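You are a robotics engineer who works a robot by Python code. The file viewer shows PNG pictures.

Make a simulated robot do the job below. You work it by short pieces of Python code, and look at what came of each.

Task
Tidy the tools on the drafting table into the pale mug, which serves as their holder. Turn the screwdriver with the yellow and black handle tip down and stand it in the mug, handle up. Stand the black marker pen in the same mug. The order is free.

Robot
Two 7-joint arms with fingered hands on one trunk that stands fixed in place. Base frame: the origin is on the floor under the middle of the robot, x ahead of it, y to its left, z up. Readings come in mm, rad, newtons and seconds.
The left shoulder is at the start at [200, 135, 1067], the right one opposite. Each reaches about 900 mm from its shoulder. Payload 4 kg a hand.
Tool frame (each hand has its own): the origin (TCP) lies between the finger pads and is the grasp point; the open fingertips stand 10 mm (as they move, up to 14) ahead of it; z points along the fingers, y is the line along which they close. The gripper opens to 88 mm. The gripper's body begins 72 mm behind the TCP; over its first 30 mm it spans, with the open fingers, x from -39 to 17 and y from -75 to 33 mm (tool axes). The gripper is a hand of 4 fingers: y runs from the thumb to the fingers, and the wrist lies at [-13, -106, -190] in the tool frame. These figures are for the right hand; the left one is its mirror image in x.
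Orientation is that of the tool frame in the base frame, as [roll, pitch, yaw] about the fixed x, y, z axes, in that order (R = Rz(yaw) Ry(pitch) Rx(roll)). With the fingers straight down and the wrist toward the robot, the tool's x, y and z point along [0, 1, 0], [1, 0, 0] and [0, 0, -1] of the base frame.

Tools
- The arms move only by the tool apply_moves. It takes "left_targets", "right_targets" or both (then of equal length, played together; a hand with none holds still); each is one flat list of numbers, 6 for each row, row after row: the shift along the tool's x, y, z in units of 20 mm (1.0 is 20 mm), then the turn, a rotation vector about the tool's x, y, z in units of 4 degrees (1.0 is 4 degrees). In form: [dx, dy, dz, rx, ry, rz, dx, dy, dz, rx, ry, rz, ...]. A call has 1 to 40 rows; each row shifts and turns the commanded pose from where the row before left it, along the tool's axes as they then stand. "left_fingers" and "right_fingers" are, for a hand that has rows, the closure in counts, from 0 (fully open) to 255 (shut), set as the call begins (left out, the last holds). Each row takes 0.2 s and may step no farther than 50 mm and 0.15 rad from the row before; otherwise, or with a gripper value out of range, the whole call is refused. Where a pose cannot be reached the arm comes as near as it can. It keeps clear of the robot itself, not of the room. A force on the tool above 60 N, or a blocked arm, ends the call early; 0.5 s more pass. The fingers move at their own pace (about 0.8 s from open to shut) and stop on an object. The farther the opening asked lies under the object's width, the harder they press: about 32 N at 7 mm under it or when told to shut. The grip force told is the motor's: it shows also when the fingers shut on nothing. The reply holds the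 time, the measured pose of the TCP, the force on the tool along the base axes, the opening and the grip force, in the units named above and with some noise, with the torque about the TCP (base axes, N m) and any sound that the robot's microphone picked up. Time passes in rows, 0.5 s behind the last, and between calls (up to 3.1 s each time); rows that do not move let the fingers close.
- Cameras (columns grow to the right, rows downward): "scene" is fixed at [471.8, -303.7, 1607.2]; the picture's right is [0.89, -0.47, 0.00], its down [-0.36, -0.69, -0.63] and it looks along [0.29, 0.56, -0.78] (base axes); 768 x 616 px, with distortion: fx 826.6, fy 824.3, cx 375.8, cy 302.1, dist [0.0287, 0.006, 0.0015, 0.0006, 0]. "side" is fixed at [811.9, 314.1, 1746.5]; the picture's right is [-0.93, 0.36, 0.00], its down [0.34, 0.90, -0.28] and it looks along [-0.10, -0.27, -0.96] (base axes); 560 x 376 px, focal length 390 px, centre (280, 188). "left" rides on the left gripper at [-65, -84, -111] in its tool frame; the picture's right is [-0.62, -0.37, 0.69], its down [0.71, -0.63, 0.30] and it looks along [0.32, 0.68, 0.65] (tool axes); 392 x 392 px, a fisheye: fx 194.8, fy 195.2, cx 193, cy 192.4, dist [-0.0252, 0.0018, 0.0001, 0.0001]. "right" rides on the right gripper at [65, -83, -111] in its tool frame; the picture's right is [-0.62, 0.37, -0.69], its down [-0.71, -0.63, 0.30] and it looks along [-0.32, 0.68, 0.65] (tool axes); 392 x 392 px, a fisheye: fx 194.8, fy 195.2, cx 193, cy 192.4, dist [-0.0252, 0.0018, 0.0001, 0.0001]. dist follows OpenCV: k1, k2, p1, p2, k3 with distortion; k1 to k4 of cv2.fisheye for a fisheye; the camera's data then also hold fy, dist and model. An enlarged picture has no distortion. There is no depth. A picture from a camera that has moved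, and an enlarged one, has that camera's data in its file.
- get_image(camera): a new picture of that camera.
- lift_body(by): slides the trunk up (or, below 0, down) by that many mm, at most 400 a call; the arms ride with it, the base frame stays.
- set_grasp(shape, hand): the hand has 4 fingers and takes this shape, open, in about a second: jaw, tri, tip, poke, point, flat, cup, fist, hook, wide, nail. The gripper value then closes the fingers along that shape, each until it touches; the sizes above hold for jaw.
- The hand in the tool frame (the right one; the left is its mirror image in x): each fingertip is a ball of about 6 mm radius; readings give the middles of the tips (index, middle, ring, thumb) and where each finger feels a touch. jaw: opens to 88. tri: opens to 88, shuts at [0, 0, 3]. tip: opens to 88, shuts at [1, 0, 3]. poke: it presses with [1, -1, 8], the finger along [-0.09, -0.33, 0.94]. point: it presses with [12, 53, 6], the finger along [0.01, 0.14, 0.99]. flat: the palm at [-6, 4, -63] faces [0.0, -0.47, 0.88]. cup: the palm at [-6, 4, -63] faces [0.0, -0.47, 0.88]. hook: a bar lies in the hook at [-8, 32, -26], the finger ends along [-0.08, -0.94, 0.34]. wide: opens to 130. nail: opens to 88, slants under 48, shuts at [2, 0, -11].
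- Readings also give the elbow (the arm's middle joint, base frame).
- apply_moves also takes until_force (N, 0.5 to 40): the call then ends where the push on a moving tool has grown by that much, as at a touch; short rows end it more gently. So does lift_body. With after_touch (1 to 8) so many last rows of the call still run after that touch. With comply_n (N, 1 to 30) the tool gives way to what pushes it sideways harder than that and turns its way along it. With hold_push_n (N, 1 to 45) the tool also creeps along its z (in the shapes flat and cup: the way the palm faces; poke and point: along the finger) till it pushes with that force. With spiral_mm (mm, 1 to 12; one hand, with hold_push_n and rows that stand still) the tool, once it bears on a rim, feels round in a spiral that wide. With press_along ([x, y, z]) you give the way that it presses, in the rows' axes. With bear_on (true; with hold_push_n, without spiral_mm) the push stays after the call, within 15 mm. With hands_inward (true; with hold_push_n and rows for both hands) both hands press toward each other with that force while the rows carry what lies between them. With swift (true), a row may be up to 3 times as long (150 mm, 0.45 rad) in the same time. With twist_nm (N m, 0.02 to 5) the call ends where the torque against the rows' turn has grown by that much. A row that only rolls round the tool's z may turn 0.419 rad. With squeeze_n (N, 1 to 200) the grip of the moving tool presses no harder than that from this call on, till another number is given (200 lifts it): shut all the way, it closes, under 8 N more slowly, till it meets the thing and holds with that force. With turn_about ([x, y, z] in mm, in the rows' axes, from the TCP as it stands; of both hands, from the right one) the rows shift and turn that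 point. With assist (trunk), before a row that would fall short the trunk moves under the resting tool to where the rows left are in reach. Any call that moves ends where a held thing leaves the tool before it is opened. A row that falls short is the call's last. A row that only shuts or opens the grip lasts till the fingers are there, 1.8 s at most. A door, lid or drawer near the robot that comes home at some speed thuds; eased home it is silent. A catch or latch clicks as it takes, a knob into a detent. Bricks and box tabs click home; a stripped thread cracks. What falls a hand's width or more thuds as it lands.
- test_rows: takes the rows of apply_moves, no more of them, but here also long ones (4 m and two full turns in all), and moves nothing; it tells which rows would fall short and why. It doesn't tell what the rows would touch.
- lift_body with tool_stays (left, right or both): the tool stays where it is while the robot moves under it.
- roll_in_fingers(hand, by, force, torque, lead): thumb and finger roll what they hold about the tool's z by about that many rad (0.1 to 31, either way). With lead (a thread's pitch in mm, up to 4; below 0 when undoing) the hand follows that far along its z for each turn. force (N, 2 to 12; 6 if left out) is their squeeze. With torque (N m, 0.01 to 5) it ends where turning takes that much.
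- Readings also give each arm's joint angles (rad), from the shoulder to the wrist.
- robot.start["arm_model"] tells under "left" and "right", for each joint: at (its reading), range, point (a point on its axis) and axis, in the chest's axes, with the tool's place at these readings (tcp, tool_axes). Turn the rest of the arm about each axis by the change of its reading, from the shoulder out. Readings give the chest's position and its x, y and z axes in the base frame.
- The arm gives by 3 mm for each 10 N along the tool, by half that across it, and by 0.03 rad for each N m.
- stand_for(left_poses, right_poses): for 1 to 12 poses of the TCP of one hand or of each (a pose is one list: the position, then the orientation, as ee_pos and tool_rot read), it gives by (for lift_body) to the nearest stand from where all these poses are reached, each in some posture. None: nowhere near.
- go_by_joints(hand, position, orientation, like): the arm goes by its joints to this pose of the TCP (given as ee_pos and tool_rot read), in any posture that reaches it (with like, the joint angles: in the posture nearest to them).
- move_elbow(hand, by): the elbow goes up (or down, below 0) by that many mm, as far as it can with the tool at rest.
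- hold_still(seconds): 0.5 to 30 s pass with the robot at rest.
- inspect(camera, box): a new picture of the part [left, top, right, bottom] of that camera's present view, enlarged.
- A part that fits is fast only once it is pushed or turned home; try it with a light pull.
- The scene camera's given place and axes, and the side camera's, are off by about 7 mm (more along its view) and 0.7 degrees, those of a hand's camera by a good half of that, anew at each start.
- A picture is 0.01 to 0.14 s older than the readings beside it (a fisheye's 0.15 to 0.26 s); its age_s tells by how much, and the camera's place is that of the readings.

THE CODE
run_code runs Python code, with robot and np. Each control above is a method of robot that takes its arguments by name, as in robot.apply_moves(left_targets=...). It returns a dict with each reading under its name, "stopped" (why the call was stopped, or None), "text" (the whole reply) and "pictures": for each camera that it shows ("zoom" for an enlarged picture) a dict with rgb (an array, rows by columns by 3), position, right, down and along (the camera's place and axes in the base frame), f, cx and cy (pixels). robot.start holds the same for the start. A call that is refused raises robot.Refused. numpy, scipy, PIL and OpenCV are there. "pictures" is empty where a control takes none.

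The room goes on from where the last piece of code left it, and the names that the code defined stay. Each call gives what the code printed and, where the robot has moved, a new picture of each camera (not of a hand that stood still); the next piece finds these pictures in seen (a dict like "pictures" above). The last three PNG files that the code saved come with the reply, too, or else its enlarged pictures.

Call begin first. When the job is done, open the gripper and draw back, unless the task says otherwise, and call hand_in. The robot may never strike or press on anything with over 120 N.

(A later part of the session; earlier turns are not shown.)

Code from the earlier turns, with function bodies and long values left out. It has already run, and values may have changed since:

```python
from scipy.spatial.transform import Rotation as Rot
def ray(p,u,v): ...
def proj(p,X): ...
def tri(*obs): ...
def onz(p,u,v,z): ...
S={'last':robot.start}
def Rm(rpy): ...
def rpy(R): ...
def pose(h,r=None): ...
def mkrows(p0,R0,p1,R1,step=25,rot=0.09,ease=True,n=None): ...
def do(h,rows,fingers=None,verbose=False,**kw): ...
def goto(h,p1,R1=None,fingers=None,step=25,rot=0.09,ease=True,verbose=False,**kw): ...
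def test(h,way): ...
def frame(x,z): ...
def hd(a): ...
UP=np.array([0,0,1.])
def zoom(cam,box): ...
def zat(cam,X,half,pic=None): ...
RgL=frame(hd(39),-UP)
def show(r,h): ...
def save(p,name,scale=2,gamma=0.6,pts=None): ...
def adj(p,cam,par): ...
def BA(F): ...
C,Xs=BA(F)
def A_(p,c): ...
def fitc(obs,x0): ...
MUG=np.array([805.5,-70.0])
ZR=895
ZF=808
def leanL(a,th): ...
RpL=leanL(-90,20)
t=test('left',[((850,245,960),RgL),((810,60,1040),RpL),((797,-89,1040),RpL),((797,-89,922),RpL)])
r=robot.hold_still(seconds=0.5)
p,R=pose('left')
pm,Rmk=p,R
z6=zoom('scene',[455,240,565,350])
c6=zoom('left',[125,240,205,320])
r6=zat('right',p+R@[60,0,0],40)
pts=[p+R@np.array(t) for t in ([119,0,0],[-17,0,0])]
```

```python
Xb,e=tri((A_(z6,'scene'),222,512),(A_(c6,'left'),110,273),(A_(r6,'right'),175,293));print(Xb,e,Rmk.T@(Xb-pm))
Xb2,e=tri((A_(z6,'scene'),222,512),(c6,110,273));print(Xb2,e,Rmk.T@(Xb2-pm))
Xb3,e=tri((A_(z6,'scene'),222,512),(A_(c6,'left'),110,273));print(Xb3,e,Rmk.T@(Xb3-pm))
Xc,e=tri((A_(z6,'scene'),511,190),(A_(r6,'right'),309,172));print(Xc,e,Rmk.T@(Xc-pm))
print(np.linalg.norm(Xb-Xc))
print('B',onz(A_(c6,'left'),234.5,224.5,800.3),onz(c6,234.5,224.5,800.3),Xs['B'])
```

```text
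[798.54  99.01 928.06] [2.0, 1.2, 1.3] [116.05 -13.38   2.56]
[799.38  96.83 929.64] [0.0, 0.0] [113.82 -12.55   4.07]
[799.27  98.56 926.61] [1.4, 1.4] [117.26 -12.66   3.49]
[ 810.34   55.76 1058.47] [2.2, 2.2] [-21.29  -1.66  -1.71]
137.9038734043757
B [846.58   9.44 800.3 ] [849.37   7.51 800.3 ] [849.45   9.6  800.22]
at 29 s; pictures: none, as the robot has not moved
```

```python
bt=np.array([116,-13,3.]);ct=np.array([-19.5,-1,-1.]);dt=(bt-ct)/np.linalg.norm(bt-ct)
def align(R,dt,dw):
    a=R@dt;v=np.cross(a,dw);s=np.linalg.norm(v)
    return Rot.from_rotvec(v/s*np.arctan2(s,a@dw)).as_matrix()@R
th=np.radians(20);dw=np.array([0,np.sin(th),-np.cos(th)])
RpL2=align(RpL,dt,dw)
Bf=np.array([797.5,-50,811.]);pf=Bf-RpL2@bt
print('final tcp',pf)
for t in S['last']['left_fingertips']+[[23,35,-25],[30,25,-60],[39,0,-80]]:
    X=pf+RpL2@np.array(t);print(t,X,'r',np.linalg.norm(X[:2]-MUG).round(1))
pa=pf-dw*125
r=goto('left',pa+[0,0,10],RpL2,step=15)
r=goto('left',pa,RpL2,step=15)
p,R=pose('left');print('butt',p+R@bt)
z7=zoom('scene',[480,380,680,570]);c7=zoom('left',[95,235,215,355])
pts=[p+R@bt]+[np.r_[MUG+35.4*hd(a)[:2],ZR] for a in range(0,360,30)]
save(A_(z7,'scene'),'z7.png',scale=1,pts=pts);save(A_(c7,'left'),'c7.png',pts=pts)
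```

```text
final tcp [800.22 -90.33 920.55]
[-5.9, 12.2, 3.6] [811.85 -96.23 925.68] r 27.0
[8.9, 10.4, 2.5] [811.36 -89.7  912.24] r 20.6
[23.1, 10.5, 0.4] [812.71 -82.52 899.88] r 14.5
[-0.4, -13.9, 1.6] [786.34 -91.52 919.18] r 28.8
[23, 35, -25] [837.08 -59.73 911.38] r 33.2
[30, 25, -60] [827.69 -24.31 917.01] r 50.8
[39, 0, -80] [803.55  -1.63 914.01] r 68.4
t=32.7 stopped=None pos=[ 799.7 -133.4 1049.2] rot=[2.948, 1.187, 1.361] F=[-1.0, -0.3, 0.1] M=[-0.01, 0.01, 0.02] w=12.6 ff=10.2 q=[0.197, 0.777, 0.525, 1.712, 2.03, 0.595, -1.436]
   | left_touch: [[-5.2, 8.1, 3.0], [7.9, 8.3, 2.7], [23.2, 4.4, 0.6], [-0.2, -11.3, 1.3]]
t=33.3 stopped=None pos=[ 800.8 -131.7 1038.7] rot=[2.923, 1.179, 1.337] F=[-0.2, 0.6, -0.1] M=[0.01, -0.01, -0.02] w=12.6 ff=9.6 q=[0.19, 0.796, 0.511, 1.714, 2.054, 0.616, -1.484]
   | left_touch: [[-5.4, 8.8, 3.3], [8.9, 7.2, 3.3], [22.7, 5.6, 0.8], [-0.2, -10.7, 1.8]]
butt [798.12 -90.99 929.3 ]
at 33 s; pictures: scene, left, side, z7.png, c7.png
```

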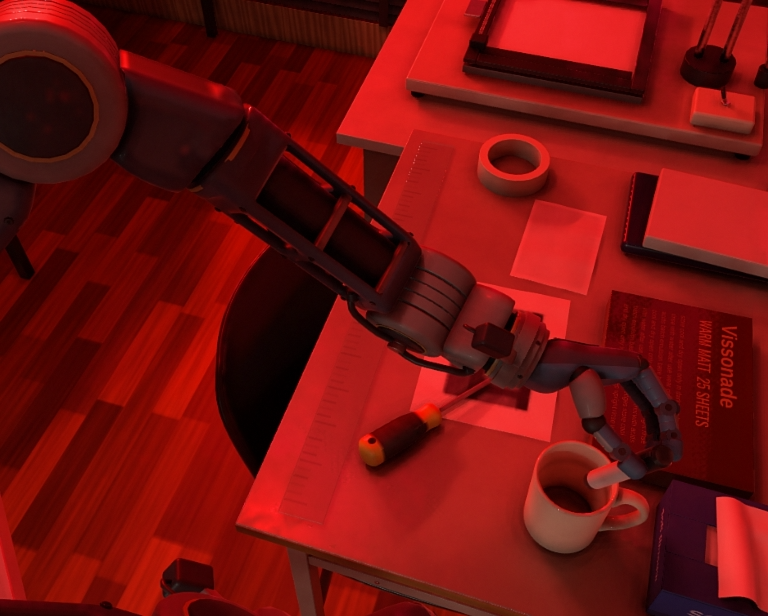

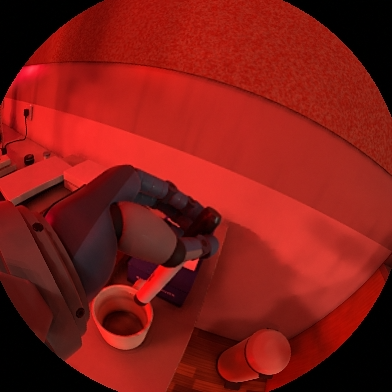

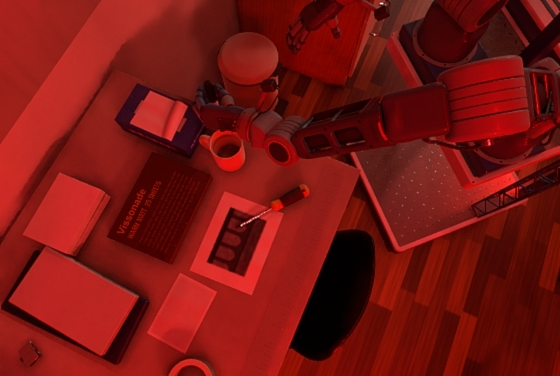

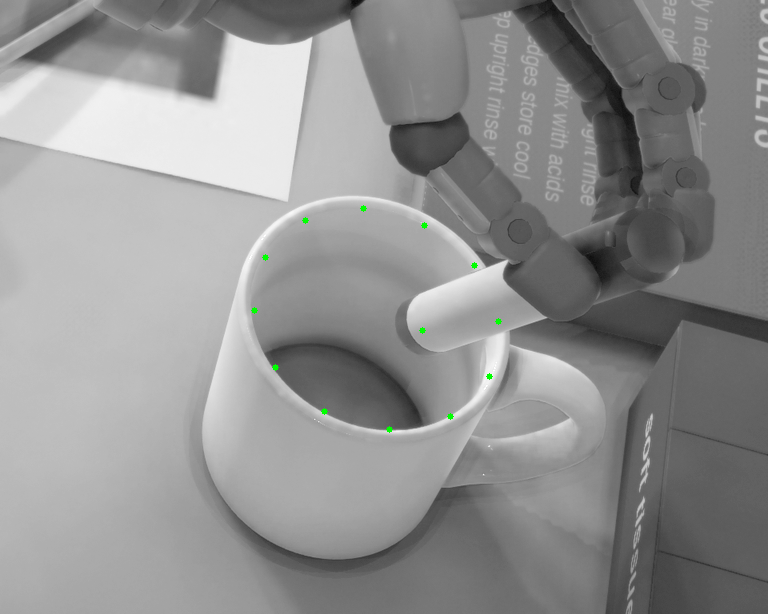

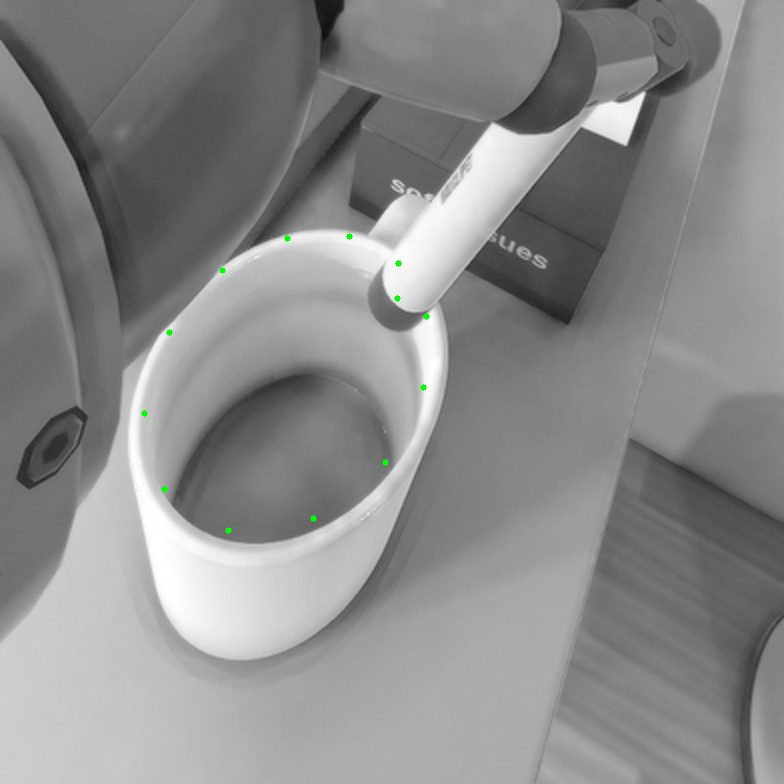

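```python
r=goto('left',pf-dw*18,RpL2,step=12)
p,R=pose('left');print('butt',p+R@bt, r['left_fingertips'])
z7=zoom('scene',[480,380,680,570]);c7=zoom('left',[95,185,255,345]);r7=zoom('right',[115,75,195,155])
pts=[p+R@bt]+[np.r_[MUG+35.4*hd(a)[:2],ZR] for a in range(0,360,30)]
save(A_(z7,'scene'),'z7.png',scale=1,pts=pts);save(A_(c7,'left'),'c7.png',pts=pts);save(r7,'r7.png')
```

```text
t=36.2 stopped=None pos=[801.1 -98.5 937.2] rot=[2.9, 1.183, 1.319] F=[-0.9, 0.1, -0.4] M=[0.0, 0.0, 0.02] w=12.6 ff=9.9 q=[0.216, 0.997, 0.443, 1.705, 2.07, 0.757, -1.662]
   | left_touch: [[-4.6, 8.1, 3.6], [7.0, 6.9, 2.5], [23.0, 5.2, 1.8], [-0.3, -11.6, 1.8]]
butt [799.11 -58.45 827.54] [[-5.6, 11.2, 2.7], [8.9, 10.4, 2.5], [24.4, 9.0, 0.4], [0.2, -15.1, 2.1]]
at 36 s; pictures: scene, left, side, z7.png, c7.png, r7.png
```

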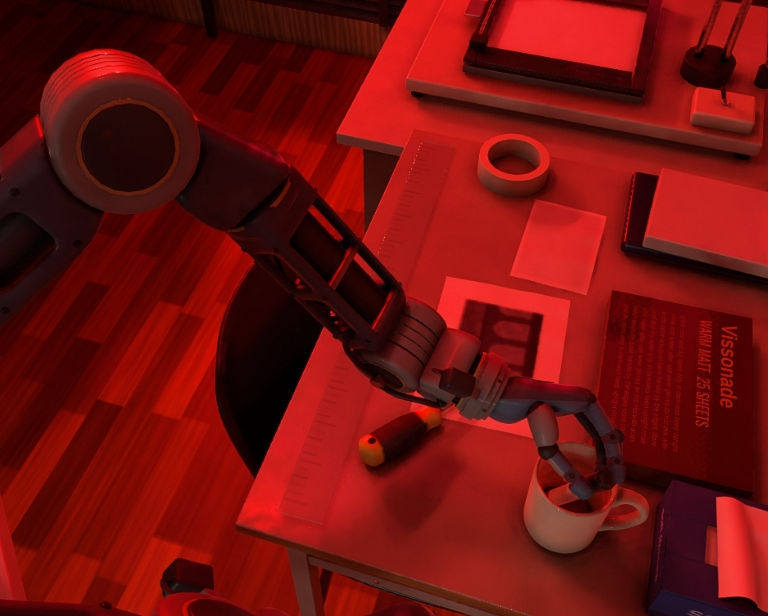

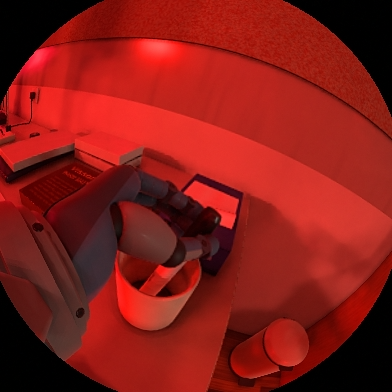

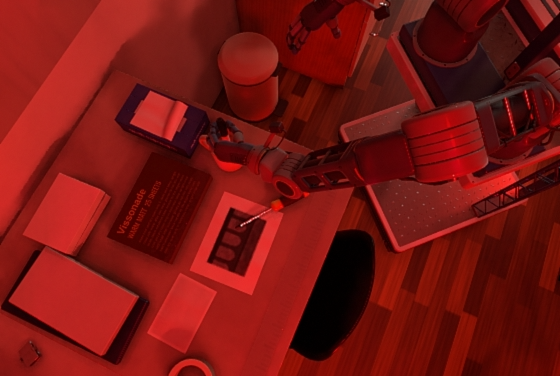

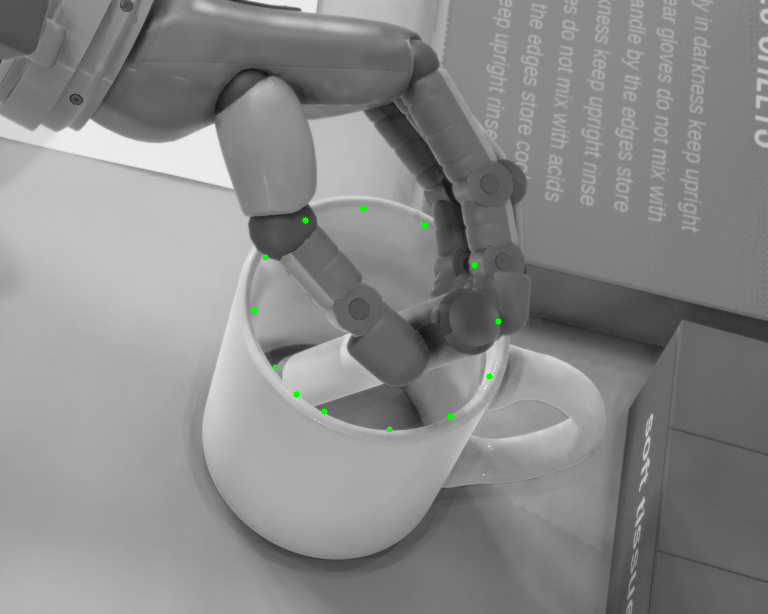

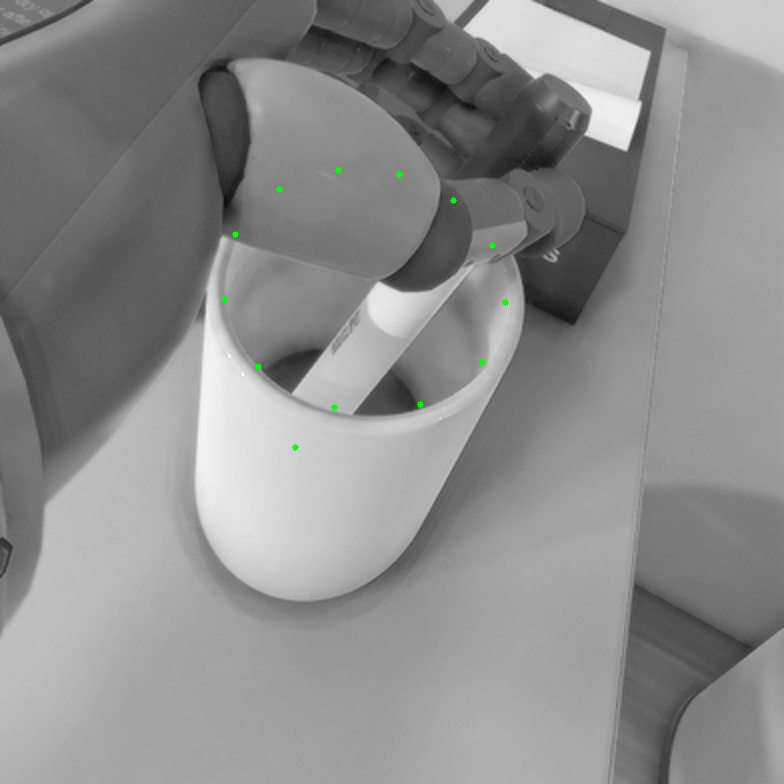

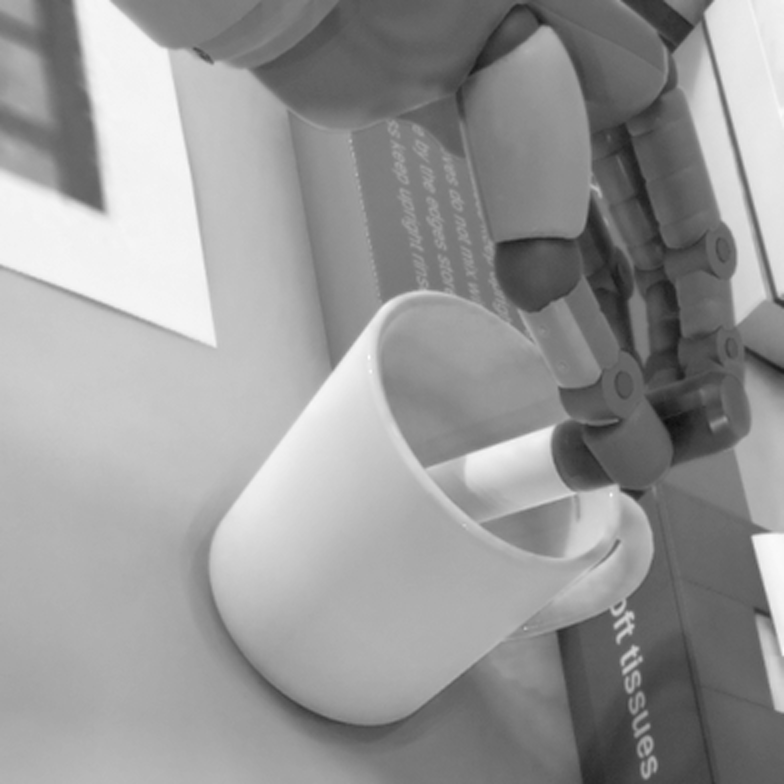

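```python
p,R=pose('left')
tgt=pf+np.array([0,-0.5,-3.5])
rows=mkrows(p,R,tgt,RpL2,step=1.8,ease=False)
r=do('left',rows,until_force=2)
p,R=pose('left');print('butt',p+R@bt, r['left_fingertips'])
z7=zoom('scene',[480,380,680,570]);r7=zoom('right',[115,75,195,155])
pts=[p+R@bt]+[np.r_[MUG+35.4*hd(a)[:2],ZR] for a in range(0,360,30)]
save(A_(z7,'scene'),'z7.png',scale=1,pts=pts);save(r7,'r7.png')
```

```text
t=39.5 stopped=stopped in row 12 (left hand): the force on the tool changed by as much as was asked; the commanded pose now lies on the row's line, as far along as the tool got pos=[801.4 -91.3 918.1] rot=[2.917, 1.184, 1.326] F=[0.1, 0.4, 1.1] M=[-0.01, 0.01, -0.02] w=13.1 ff=10.0 q=[0.222, 1.037, 0.428, 1.691, 2.046, 0.775, -1.663]
   | left_touch: [[-5.0, 7.9, 3.6], [7.5, 7.1, 2.7], [21.7, 5.0, 1.2], [0.4, -10.5, 1.6]]
   | stopped in row 12 (left hand): the force on the tool changed by as much as was asked; the commanded pose now lies on the row's line, as far along as the tool got
butt [799.05 -51.17 808.47] [[-4.9, 11.8, 3.4], [8.9, 10.4, 2.5], [23.5, 10.4, 0.4], [-1.7, -14.4, 2.1]]
at 40 s; pictures: scene, left, side, z7.png, r7.png
```

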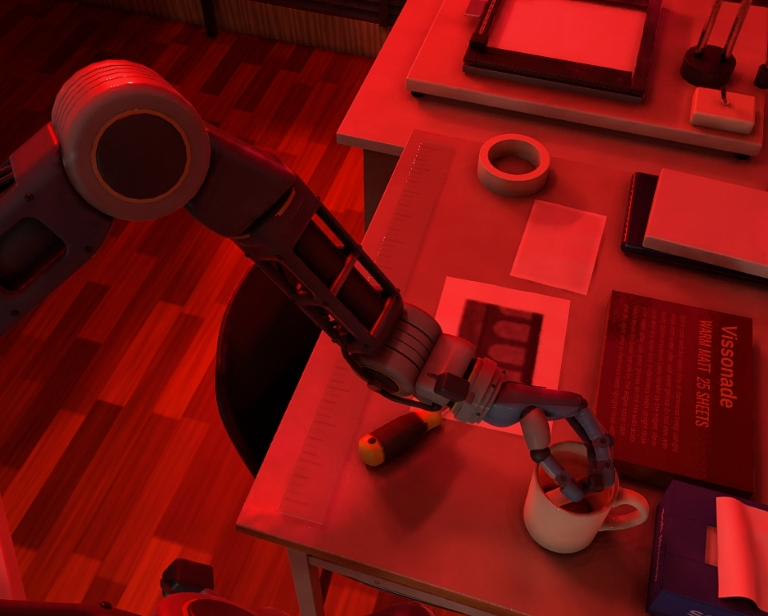

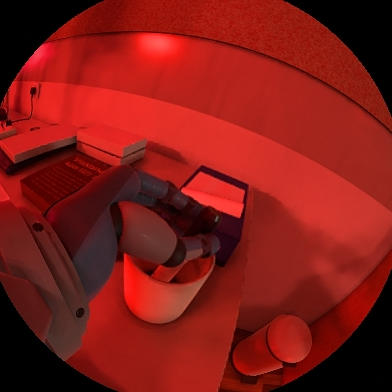

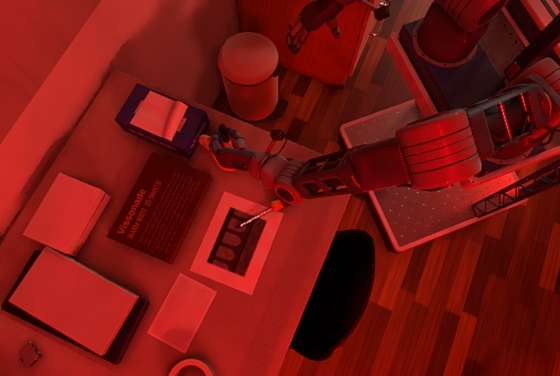

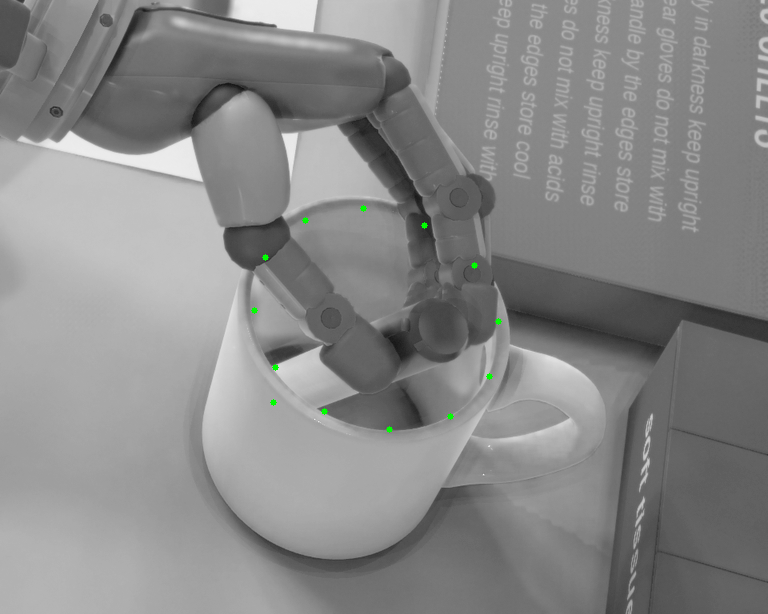

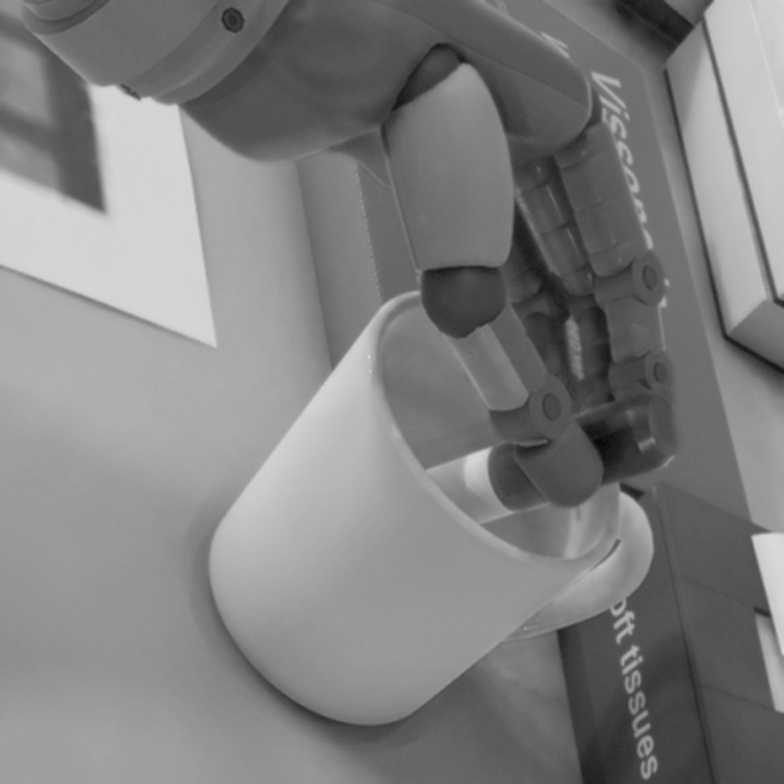

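```python
r=do('left',np.zeros((4,6)),fingers=160)
print(r['left_fingertips'])
z7=zoom('scene',[480,380,680,570]);r7=zoom('right',[115,75,195,155])
pts=[np.r_[MUG+35.4*hd(a)[:2],ZR] for a in range(0,360,30)]
save(A_(z7,'scene'),'z7.png',scale=1,pts=pts);save(r7,'r7.png')
```

```text
t=41.3 stopped=None pos=[801.4 -91.2 917.9] rot=[2.917, 1.184, 1.326] F=[-0.4, -0.2, 0.6] M=[-0.02, 0.04, 0.02] w=32.2 ff=0.0 q=[0.222, 1.037, 0.428, 1.691, 2.046, 0.775, -1.663]
   | left_mean force: [-0.03, 0.04, 0.51]
   | right_mean force: [0.0, 0.2, 0.04]
[[-6.2, 23.4, 3.9], [9.6, 21.8, 3.1], [22.9, 23.0, -0.6], [-0.1, -23.3, 2.7]]
at 41 s; pictures: scene, left, side, z7.png, r7.png
```

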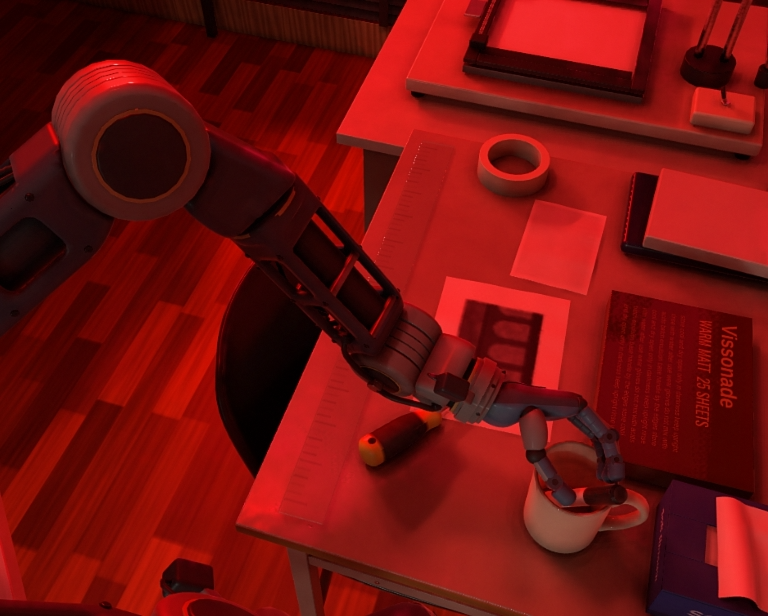

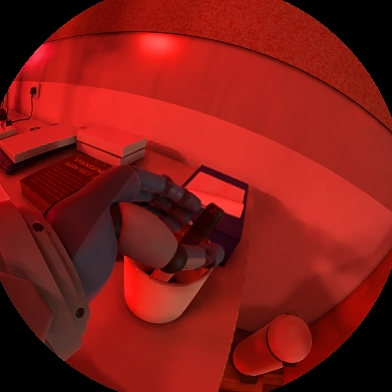

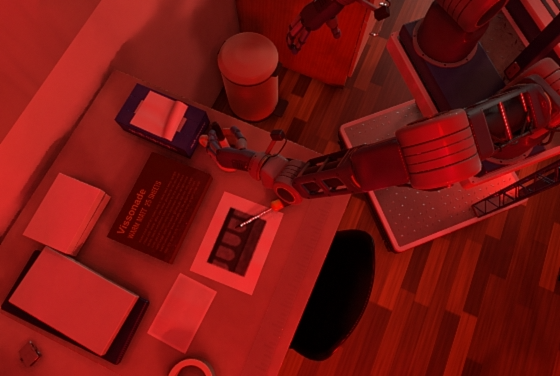

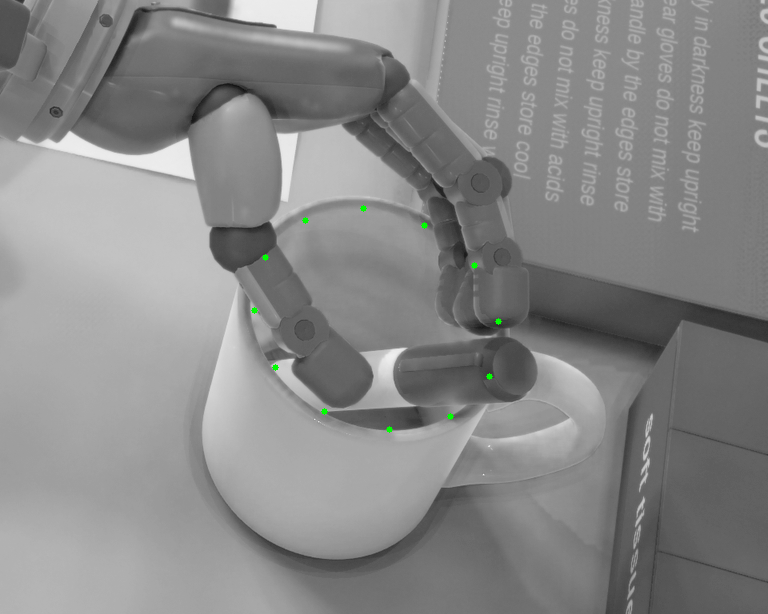

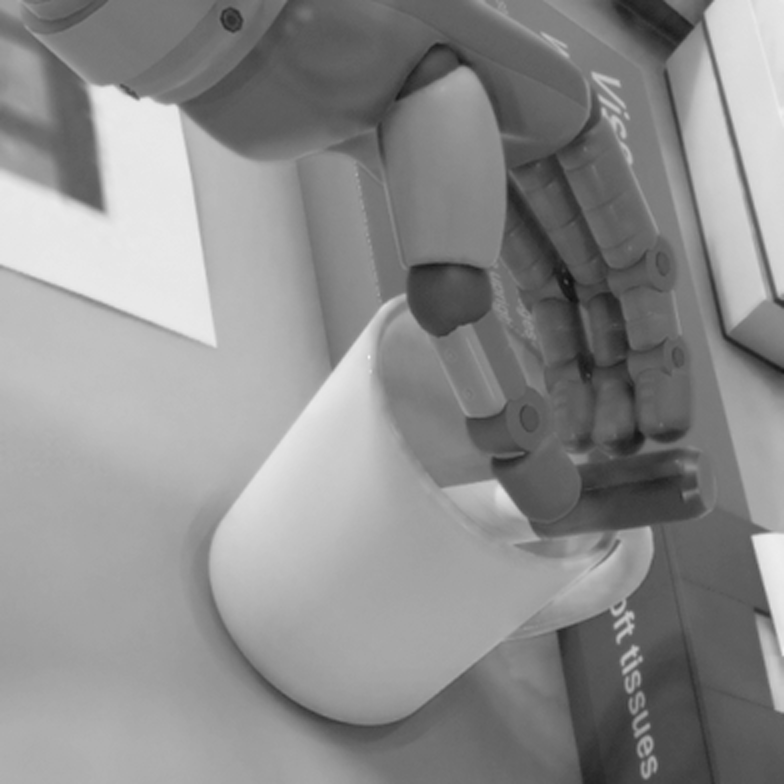

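```python
p,R=pose('left')
r=goto('left',p+[0,8,30],step=8)
r=goto('left',p+[0,50,110],step=20)
r=goto('left',(700,320,1010),frame(hd(25),-UP),fingers=0,step=25)
z8=zoom('scene',[500,420,680,570]);s8=zoom('side',[185,105,265,185]);r8=zoom('right',[115,75,195,155])
save(z8,'z8.png',scale=1);save(s8,'s8.png');save(r8,'r8.png')
```

```text
t=42.8 stopped=None pos=[800.5 -82.2 949.1] rot=[2.917, 1.184, 1.326] F=[0.1, 1.1, -0.4] M=[0.0, 0.04, 0.0] w=32.2 ff=0.1 q=[0.243, 0.963, 0.436, 1.717, 2.012, 0.759, -1.6]
t=44.4 stopped=None pos=[ 802.7  -42.5 1026. ] rot=[2.917, 1.184, 1.326] F=[0.3, 0.4, 0.0] M=[0.0, -0.01, -0.03] w=32.2 ff=0.1 q=[0.328, 0.794, 0.44, 1.735, 1.836, 0.75, -1.349]
t=49.5 stopped=None pos=[ 699.9  320.8 1012. ] rot=[-3.139, 0.003, 0.44] F=[0.6, 0.5, -0.7] M=[-0.02, -0.01, 0.01] w=82.2 ff=0.1 q=[0.63, 0.663, 0.12, 1.426, 0.614, 1.199, -1.934]
at 49 s; pictures: scene, left, side, z8.png, s8.png, r8.png
```

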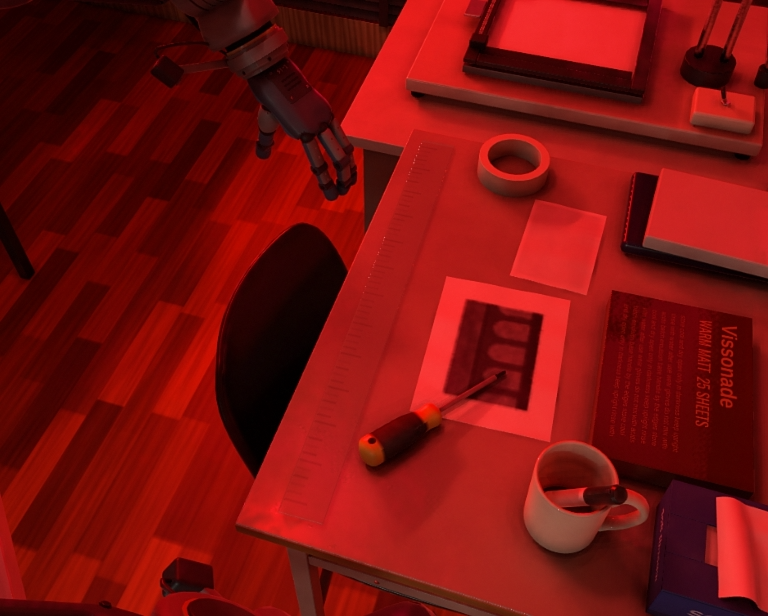

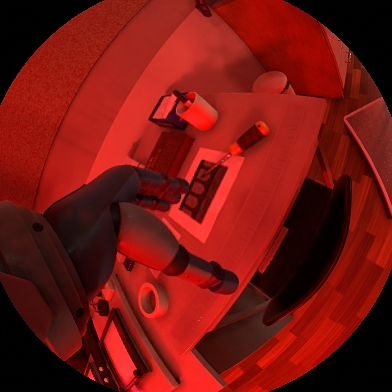

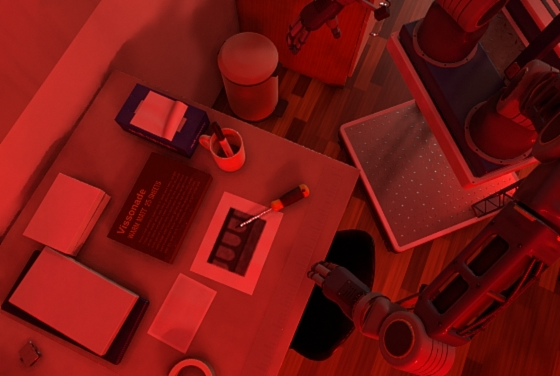

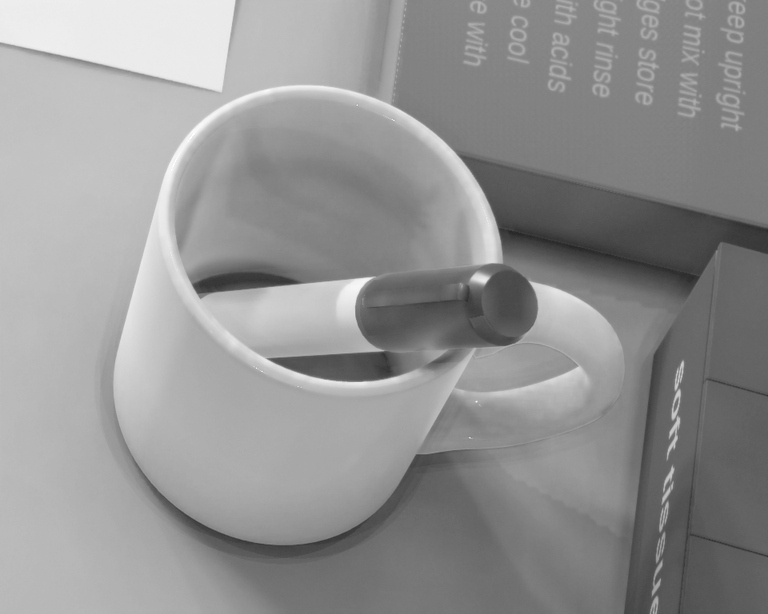

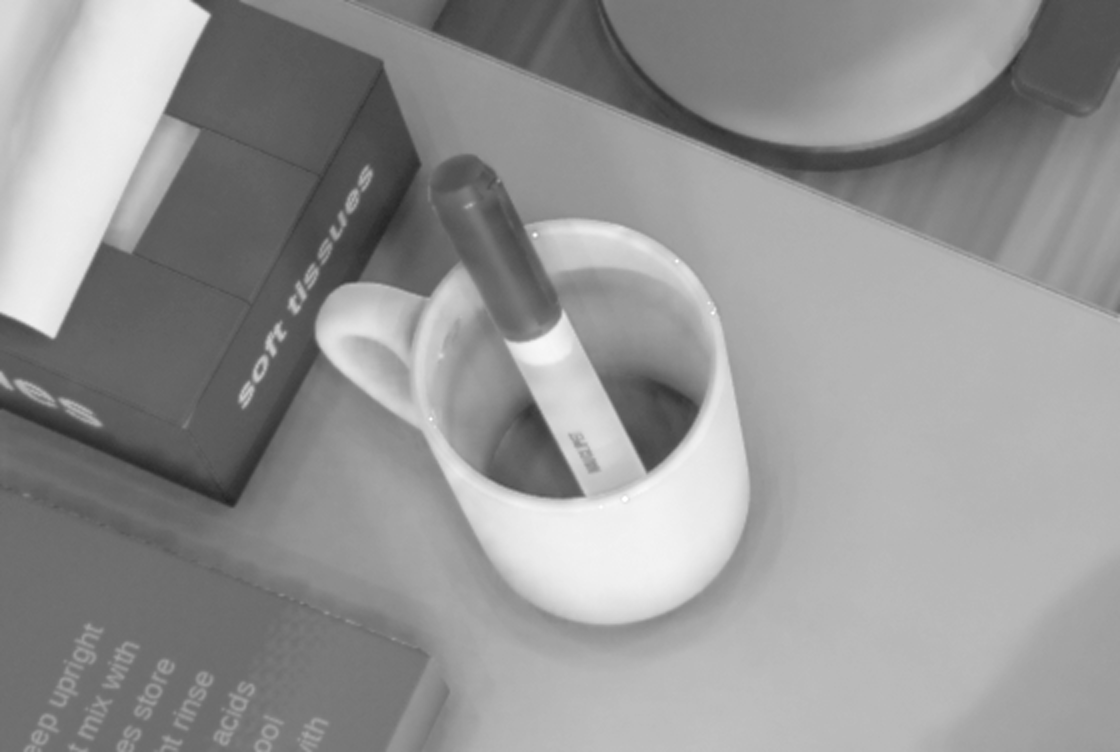

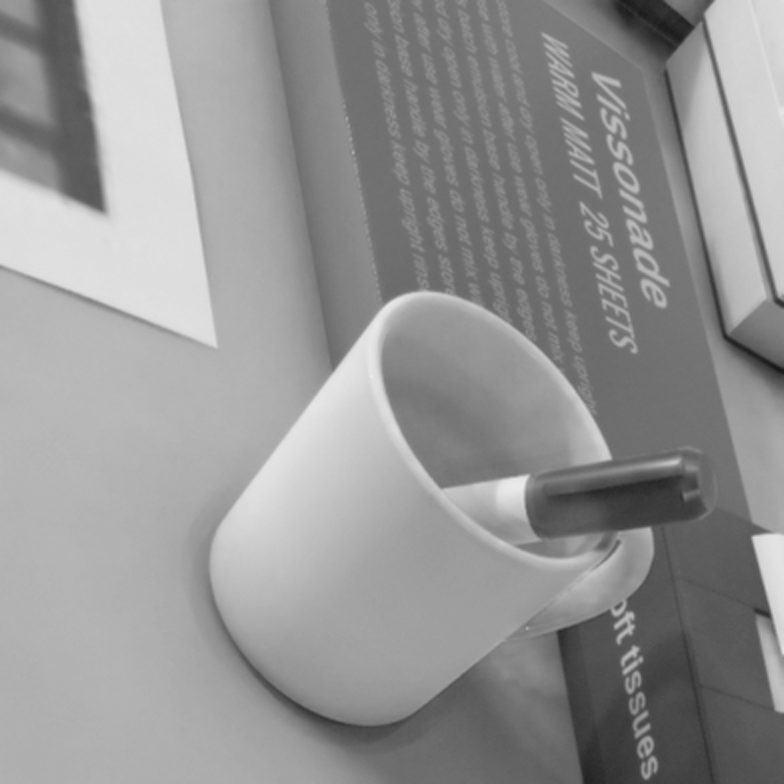

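```python
Xt,e=tri((A_(z8,'scene'),510,304),(A_(s8,'side'),228,86.5),(A_(r8,'right'),353,240));print('top',Xt,e)
Xm,e=tri((A_(z8,'scene'),390,312),(A_(s8,'side'),264.5,158),(A_(r8,'right'),270,253));print('cap lower edge',Xm,e)
# axis from silhouette planes
def plane(p,a,b):
    o,d1=ray(p,*a);_,d2=ray(p,*b);n=np.cross(d1,d2);return o,n/np.linalg.norm(n)
o1,n1=plane(A_(z8,'scene'),(510,304),(260,323));o2,n2=plane(A_(s8,'side'),(228,86.5),(309,242))
dm=np.cross(n1,n2);dm/=np.linalg.norm(dm);dm*=-np.sign(dm[2]);print('dir',dm,np.degrees(np.arccos(-dm[2])),'butt',Xt+dm*136)
MK=(Xt,Xt+dm*136)
z9=zoom('scene',[345,355,520,480]);s9=zoom('side',[232,175,318,235]);l9=zoom('left',[205,110,280,180])
save(z9,'z9.png',scale=1.4,gamma=0.5);save(s9,'s9.png',gamma=0.5);save(l9,'l9.png',gamma=0.5)
```

```text
top [ 815.16 -112.81  928.73] [1.2, 0.8, 1.4]
cap lower edge [810.52 -89.97 885.7 ] [1.2, 0.5, 1.1]
dir [-0.11  0.48 -0.87] 29.35764751430084 butt [800.44 -47.78 810.2 ]
at 49 s; pictures: z9.png, s9.png, l9.png
```

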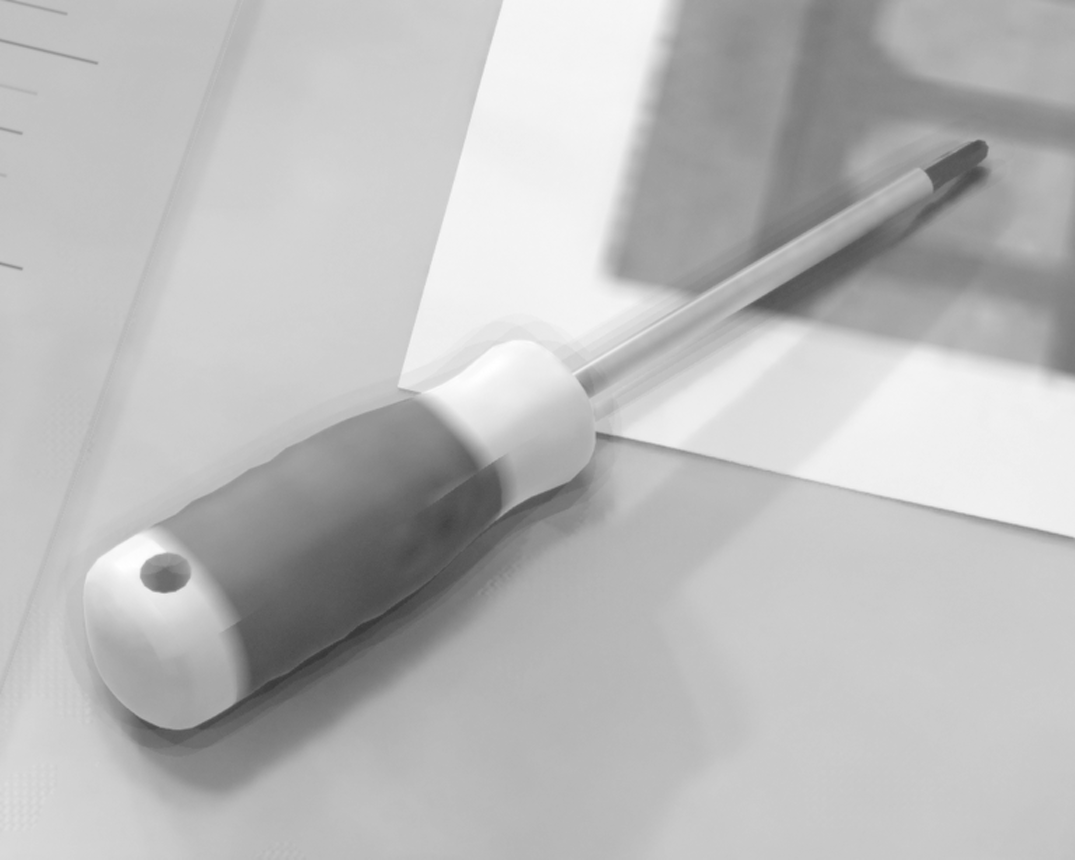

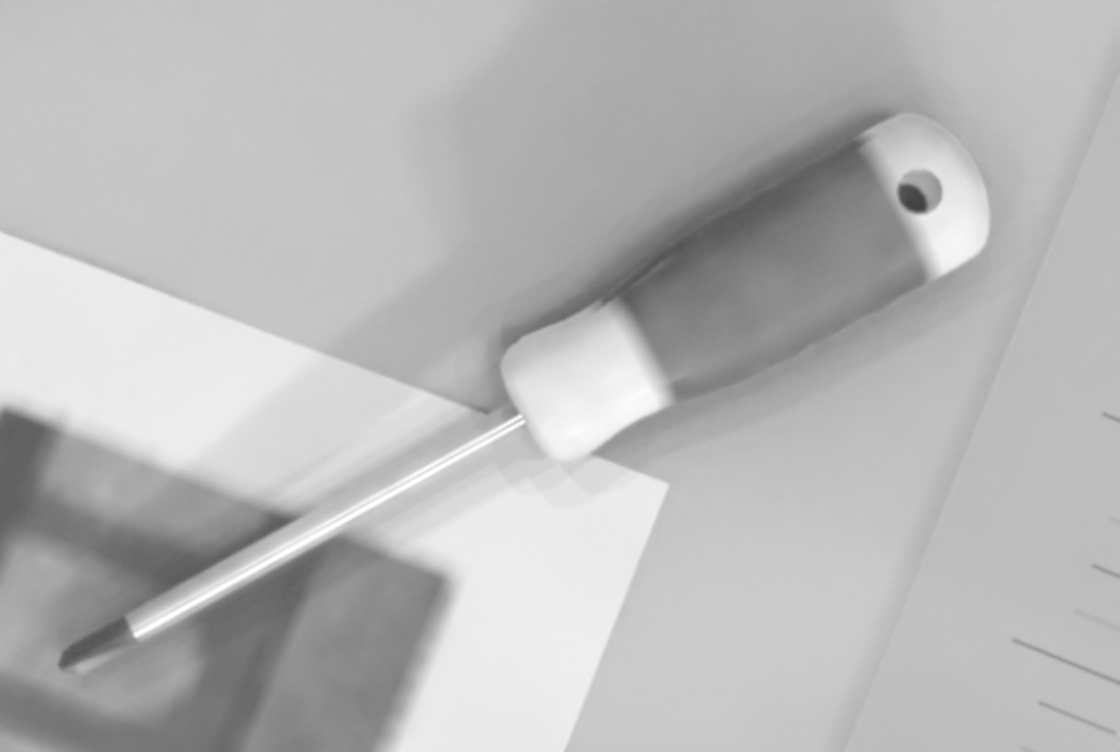

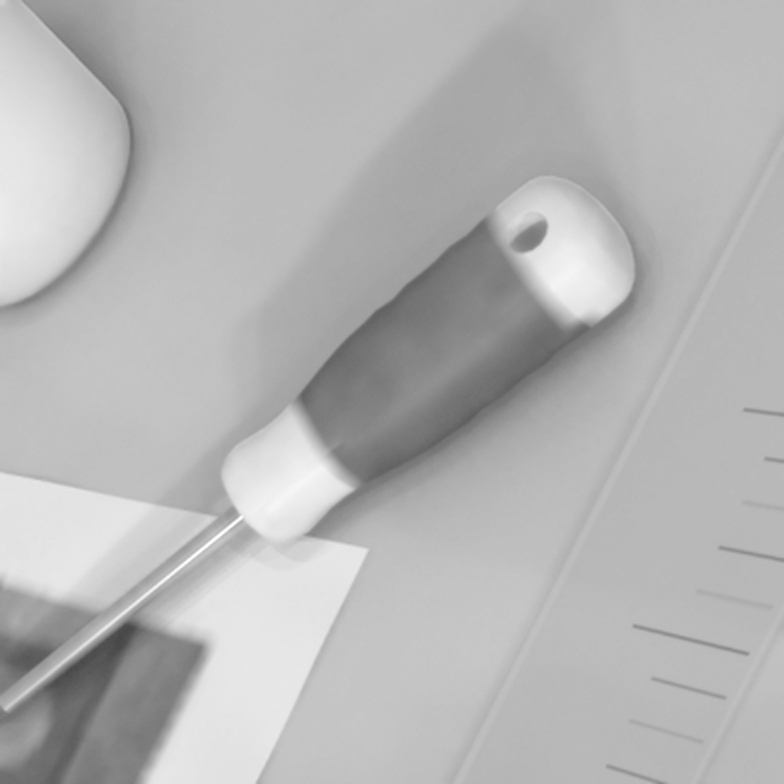

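```python
def sc(u,v,s): return ((u+.5)/s-.5,(v+.5)/s-.5)
Z9,S9,L9=A_(z9,'scene'),A_(s9,'side'),A_(l9,'left')
tip,e=tri((Z9,*sc(987,147,1.4)),(S9,*sc(60,665,2)));print('tip',tip,e)
pl=[plane(Z9,sc(987,147,1.4),sc(198,612,1.4)),plane(S9,sc(60,665,2),sc(900,209,2)),plane(L9,sc(5,706,2),sc(540,272,2))]
d=np.cross(pl[0][1],pl[1][1]);d/=np.linalg.norm(d);d*=-np.sign(d[0]);print('dir to handle',d*100,np.degrees(np.arctan2(-d[1],-d[0])),np.degrees(np.arcsin(d[2])))
def prof(p,u,v):
    o,w=ray(p,u,v);n=np.cross(w,d);n/=np.linalg.norm(n)
    t=np.linalg.lstsq(np.c_[d,-w],o-tip,rcond=None)[0][0]
    return round(t,1),round(float((o-tip)@n),1)
for uv in [(521,421),(502,368),(512,345),(560,322),(610,298),(680,240),(760,195),(860,137),(905,112),(968,170),(990,215),(980,250),(935,280),(800,352),(740,380),(675,402),(620,432),(570,462),(548,455)]:
    print(uv,prof(S9,*sc(*uv,2)))
print()
for uv in [(520,338),(440,385),(340,425),(230,482),(150,527),(90,570),(180,730),(240,698),(350,635),(450,560),(510,510),(580,472)]:
    print(uv,prof(Z9,*sc(*uv,1.4)))
SD=(tip,d)
print(tip+d*160,tip+d*200)
```

```text
tip [855.08 108.26 804.69] [0.1, 0.1]
dir to handle [-98.97 -13.28   5.34] 7.642239645576766 3.0618275685861858
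(521, 421) (np.float64(101.6), 1.0)
(502, 368) (np.float64(103.2), -9.9)
(512, 345) (np.float64(107.1), -12.9)
(560, 322) (np.float64(117.6), -12.4)
(610, 298) (np.float64(128.5), -11.9)
(680, 240) (np.float64(146.1), -15.4)
(760, 195) (np.float64(164.4), -15.7)
(860, 137) (np.float64(187.4), -16.4)
(905, 112) (np.float64(197.6), -16.5)
(968, 170) (np.float64(203.2), -0.4)
(990, 215) (np.float64(202.7), 9.5)
(980, 250) (np.float64(197.6), 14.6)
(935, 280) (np.float64(186.9), 15.6)
(800, 352) (np.float64(156.4), 15.3)
(740, 380) (np.float64(143.4), 14.5)
(675, 402) (np.float64(130.0), 12.2)
(620, 432) (np.float64(117.7), 12.2)
(570, 462) (np.float64(106.2), 12.7)
(548, 455) (np.float64(103.0), 9.4)

(520, 338) (np.float64(103.6), 13.1)
(440, 385) (np.float64(121.9), 13.0)
(340, 425) (np.float64(142.6), 15.8)
(230, 482) (np.float64(166.1), 16.8)
(150, 527) (np.float64(183.3), 17.0)
(90, 570) (np.float64(196.8), 15.8)
(180, 730) (np.float64(196.9), -15.9)
(240, 698) (np.float64(184.5), -16.4)
(350, 635) (np.float64(161.0), -16.9)
(450, 560) (np.float64(137.3), -14.6)
(510, 510) (np.float64(122.4), -12.5)
(580, 472) (np.float64(106.8), -13.1)
[696.73  87.01 813.23] [657.14  81.7  815.37]
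at 49 s; pictures: none, as the robot has not moved
```

```python
RgR=frame(d,-UP-d*(-UP@d))
G=tip+d*168;G[2]=815.5;print(G)
def leanR(a,th): th=np.radians(th);return frame(UP,hd(a)*np.cos(th)-UP*np.sin(th))
for a in (103,90):
    RpR=leanR(a,29);ax=RpR[:,0]
    T=np.r_[MUG+(-29*hd(a)+7*hd(a-90))[:2],ZF];pfR=T+ax*168
    t=test('right',[(G+[0,0,110],RgR),(G,RgR),(G+[0,0,150],RgR),(pfR+ax*130,RpR),(pfR,RpR),(pfR-RpR[:,2]*100,RpR)])
r=goto('right',(620,0,1010),frame(hd(150),-UP))
r=goto('right',G+[0,0,90],RgR,step=20)
r10=zat('right',G+[20,0,0],65)
```

```text
[688.81  85.95 815.5 ]
20 rows
every row is in reach
right fingertips at the last pose, as now bent (base frame): [[866.0, -87.0, 1009.0], [868.0, -93.0, 996.0], [871.0, -102.0, 985.0], [770.0, -113.0, 1005.0]]
21 rows
every row is in reach
right fingertips at the last pose, as now bent (base frame): [[861.0, -101.0, 1009.0], [862.0, -107.0, 996.0], [862.0, -116.0, 985.0], [762.0, -104.0, 1005.0]]
t=53.7 stopped=None pos=[ 619.3   -1.2 1011.8] rot=[-3.14, -0.003, 2.619] F=[-0.3, 0.3, 0.3] M=[-0.01, 0.01, -0.01] w=87.7 ff=0.0 q=[-0.398, 0.274, -0.349, 2.11, 1.11, 0.696, -1.831]
t=56.5 stopped=None pos=[687.4  86.9 905.1] rot=[-3.141, -0.054, -3.011] F=[0.5, 0.5, -0.3] M=[0.01, 0.02, 0.0] w=87.7 ff=0.0 q=[-0.37, 0.805, -0.218, 1.553, 0.974, 1.056, -2.087]
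at 56 s; pictures: scene, right, side, 097_zoom.png
```

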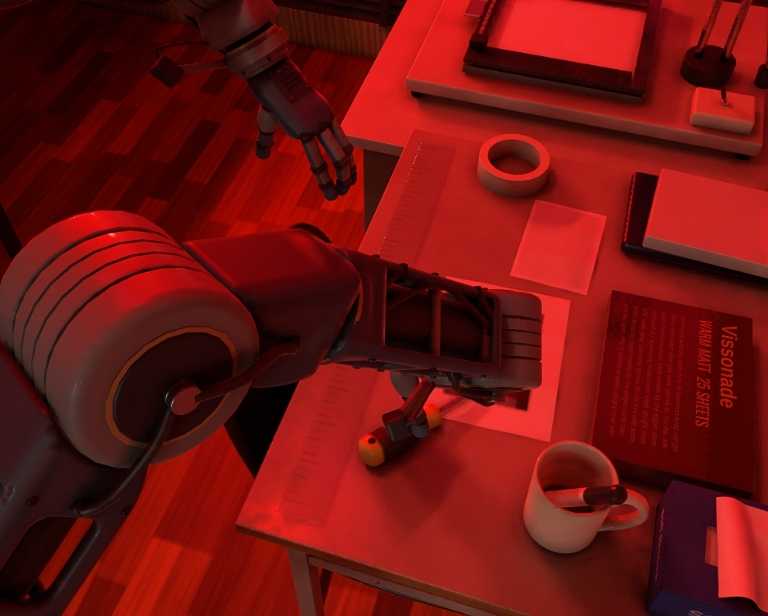

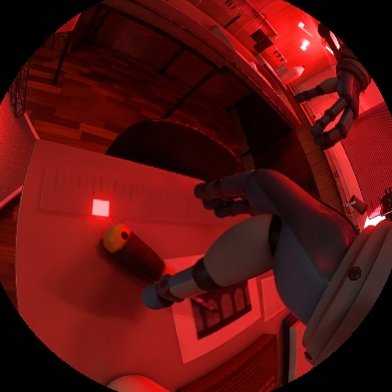

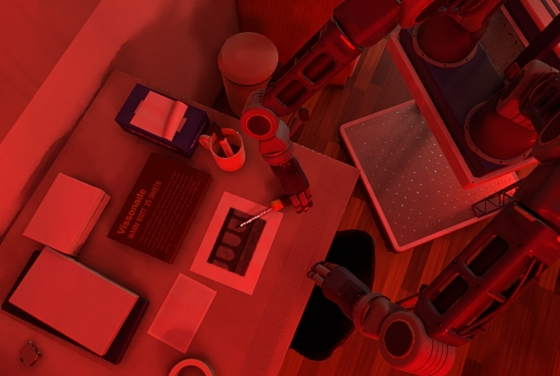

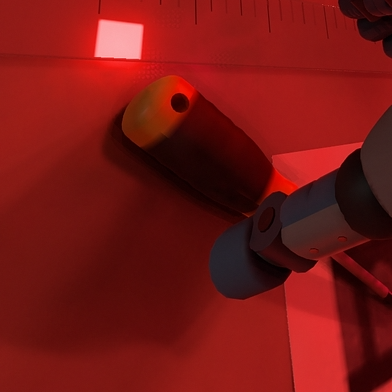

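```python
print('hole',onz(r10,180,102,831.5),onz(A_(r10,'right'),180,102,831.5),Xs['hole'])
print('A',onz(r10,272,156,800.3),onz(A_(r10,'right'),272,156,800.3),Xs['A'])
r=goto('right',G+[0,0,35],RgR,fingers=70,step=15)
r=goto('right',G+[0,0,0],RgR,step=5,until_force=3)
r11=zat('right',G+[10,0,0],70);l11=zoom('left',[205,105,285,185])
p,R=pose('right')
pts=[p+R@np.array(t) for t in r['right_fingertips']]+[p]
save(r11,'r11.png',pts=pts);save(A_(l11,'left'),'l11.png',pts=pts)
print(r['right_fingertips'])
```

```text
hole [669.78  74.8  831.5 ] [667.85  79.71 831.5 ] [667.68  85.55 831.15]
A [734.77 105.68 800.3 ] [733.62 111.05 800.3 ] [731.63 115.87 800.08]
t=58.0 stopped=None pos=[688.5  86.  852.1] rot=[3.14, -0.054, -3.011] F=[0.9, 0.6, -0.2] M=[0.01, -0.02, 0.01] w=65.0 ff=0.0 q=[-0.353, 0.909, -0.197, 1.55, 1.031, 0.995, -2.18]
t=60.5 stopped=None pos=[690.8  84.7 816.1] rot=[3.141, -0.051, -3.006] F=[0.0, 0.6, 0.4] M=[0.02, -0.02, 0.01] w=65.0 ff=0.0 q=[-0.349, 0.979, -0.194, 1.532, 1.073, 0.963, -2.241]
[[4.5, 38.0, 4.9], [-9.1, 38.0, 3.2], [-24.0, 39.1, 0.4], [0.1, -38.4, 2.9]]
at 60 s; pictures: scene, right, side, r11.png, l11.png
```

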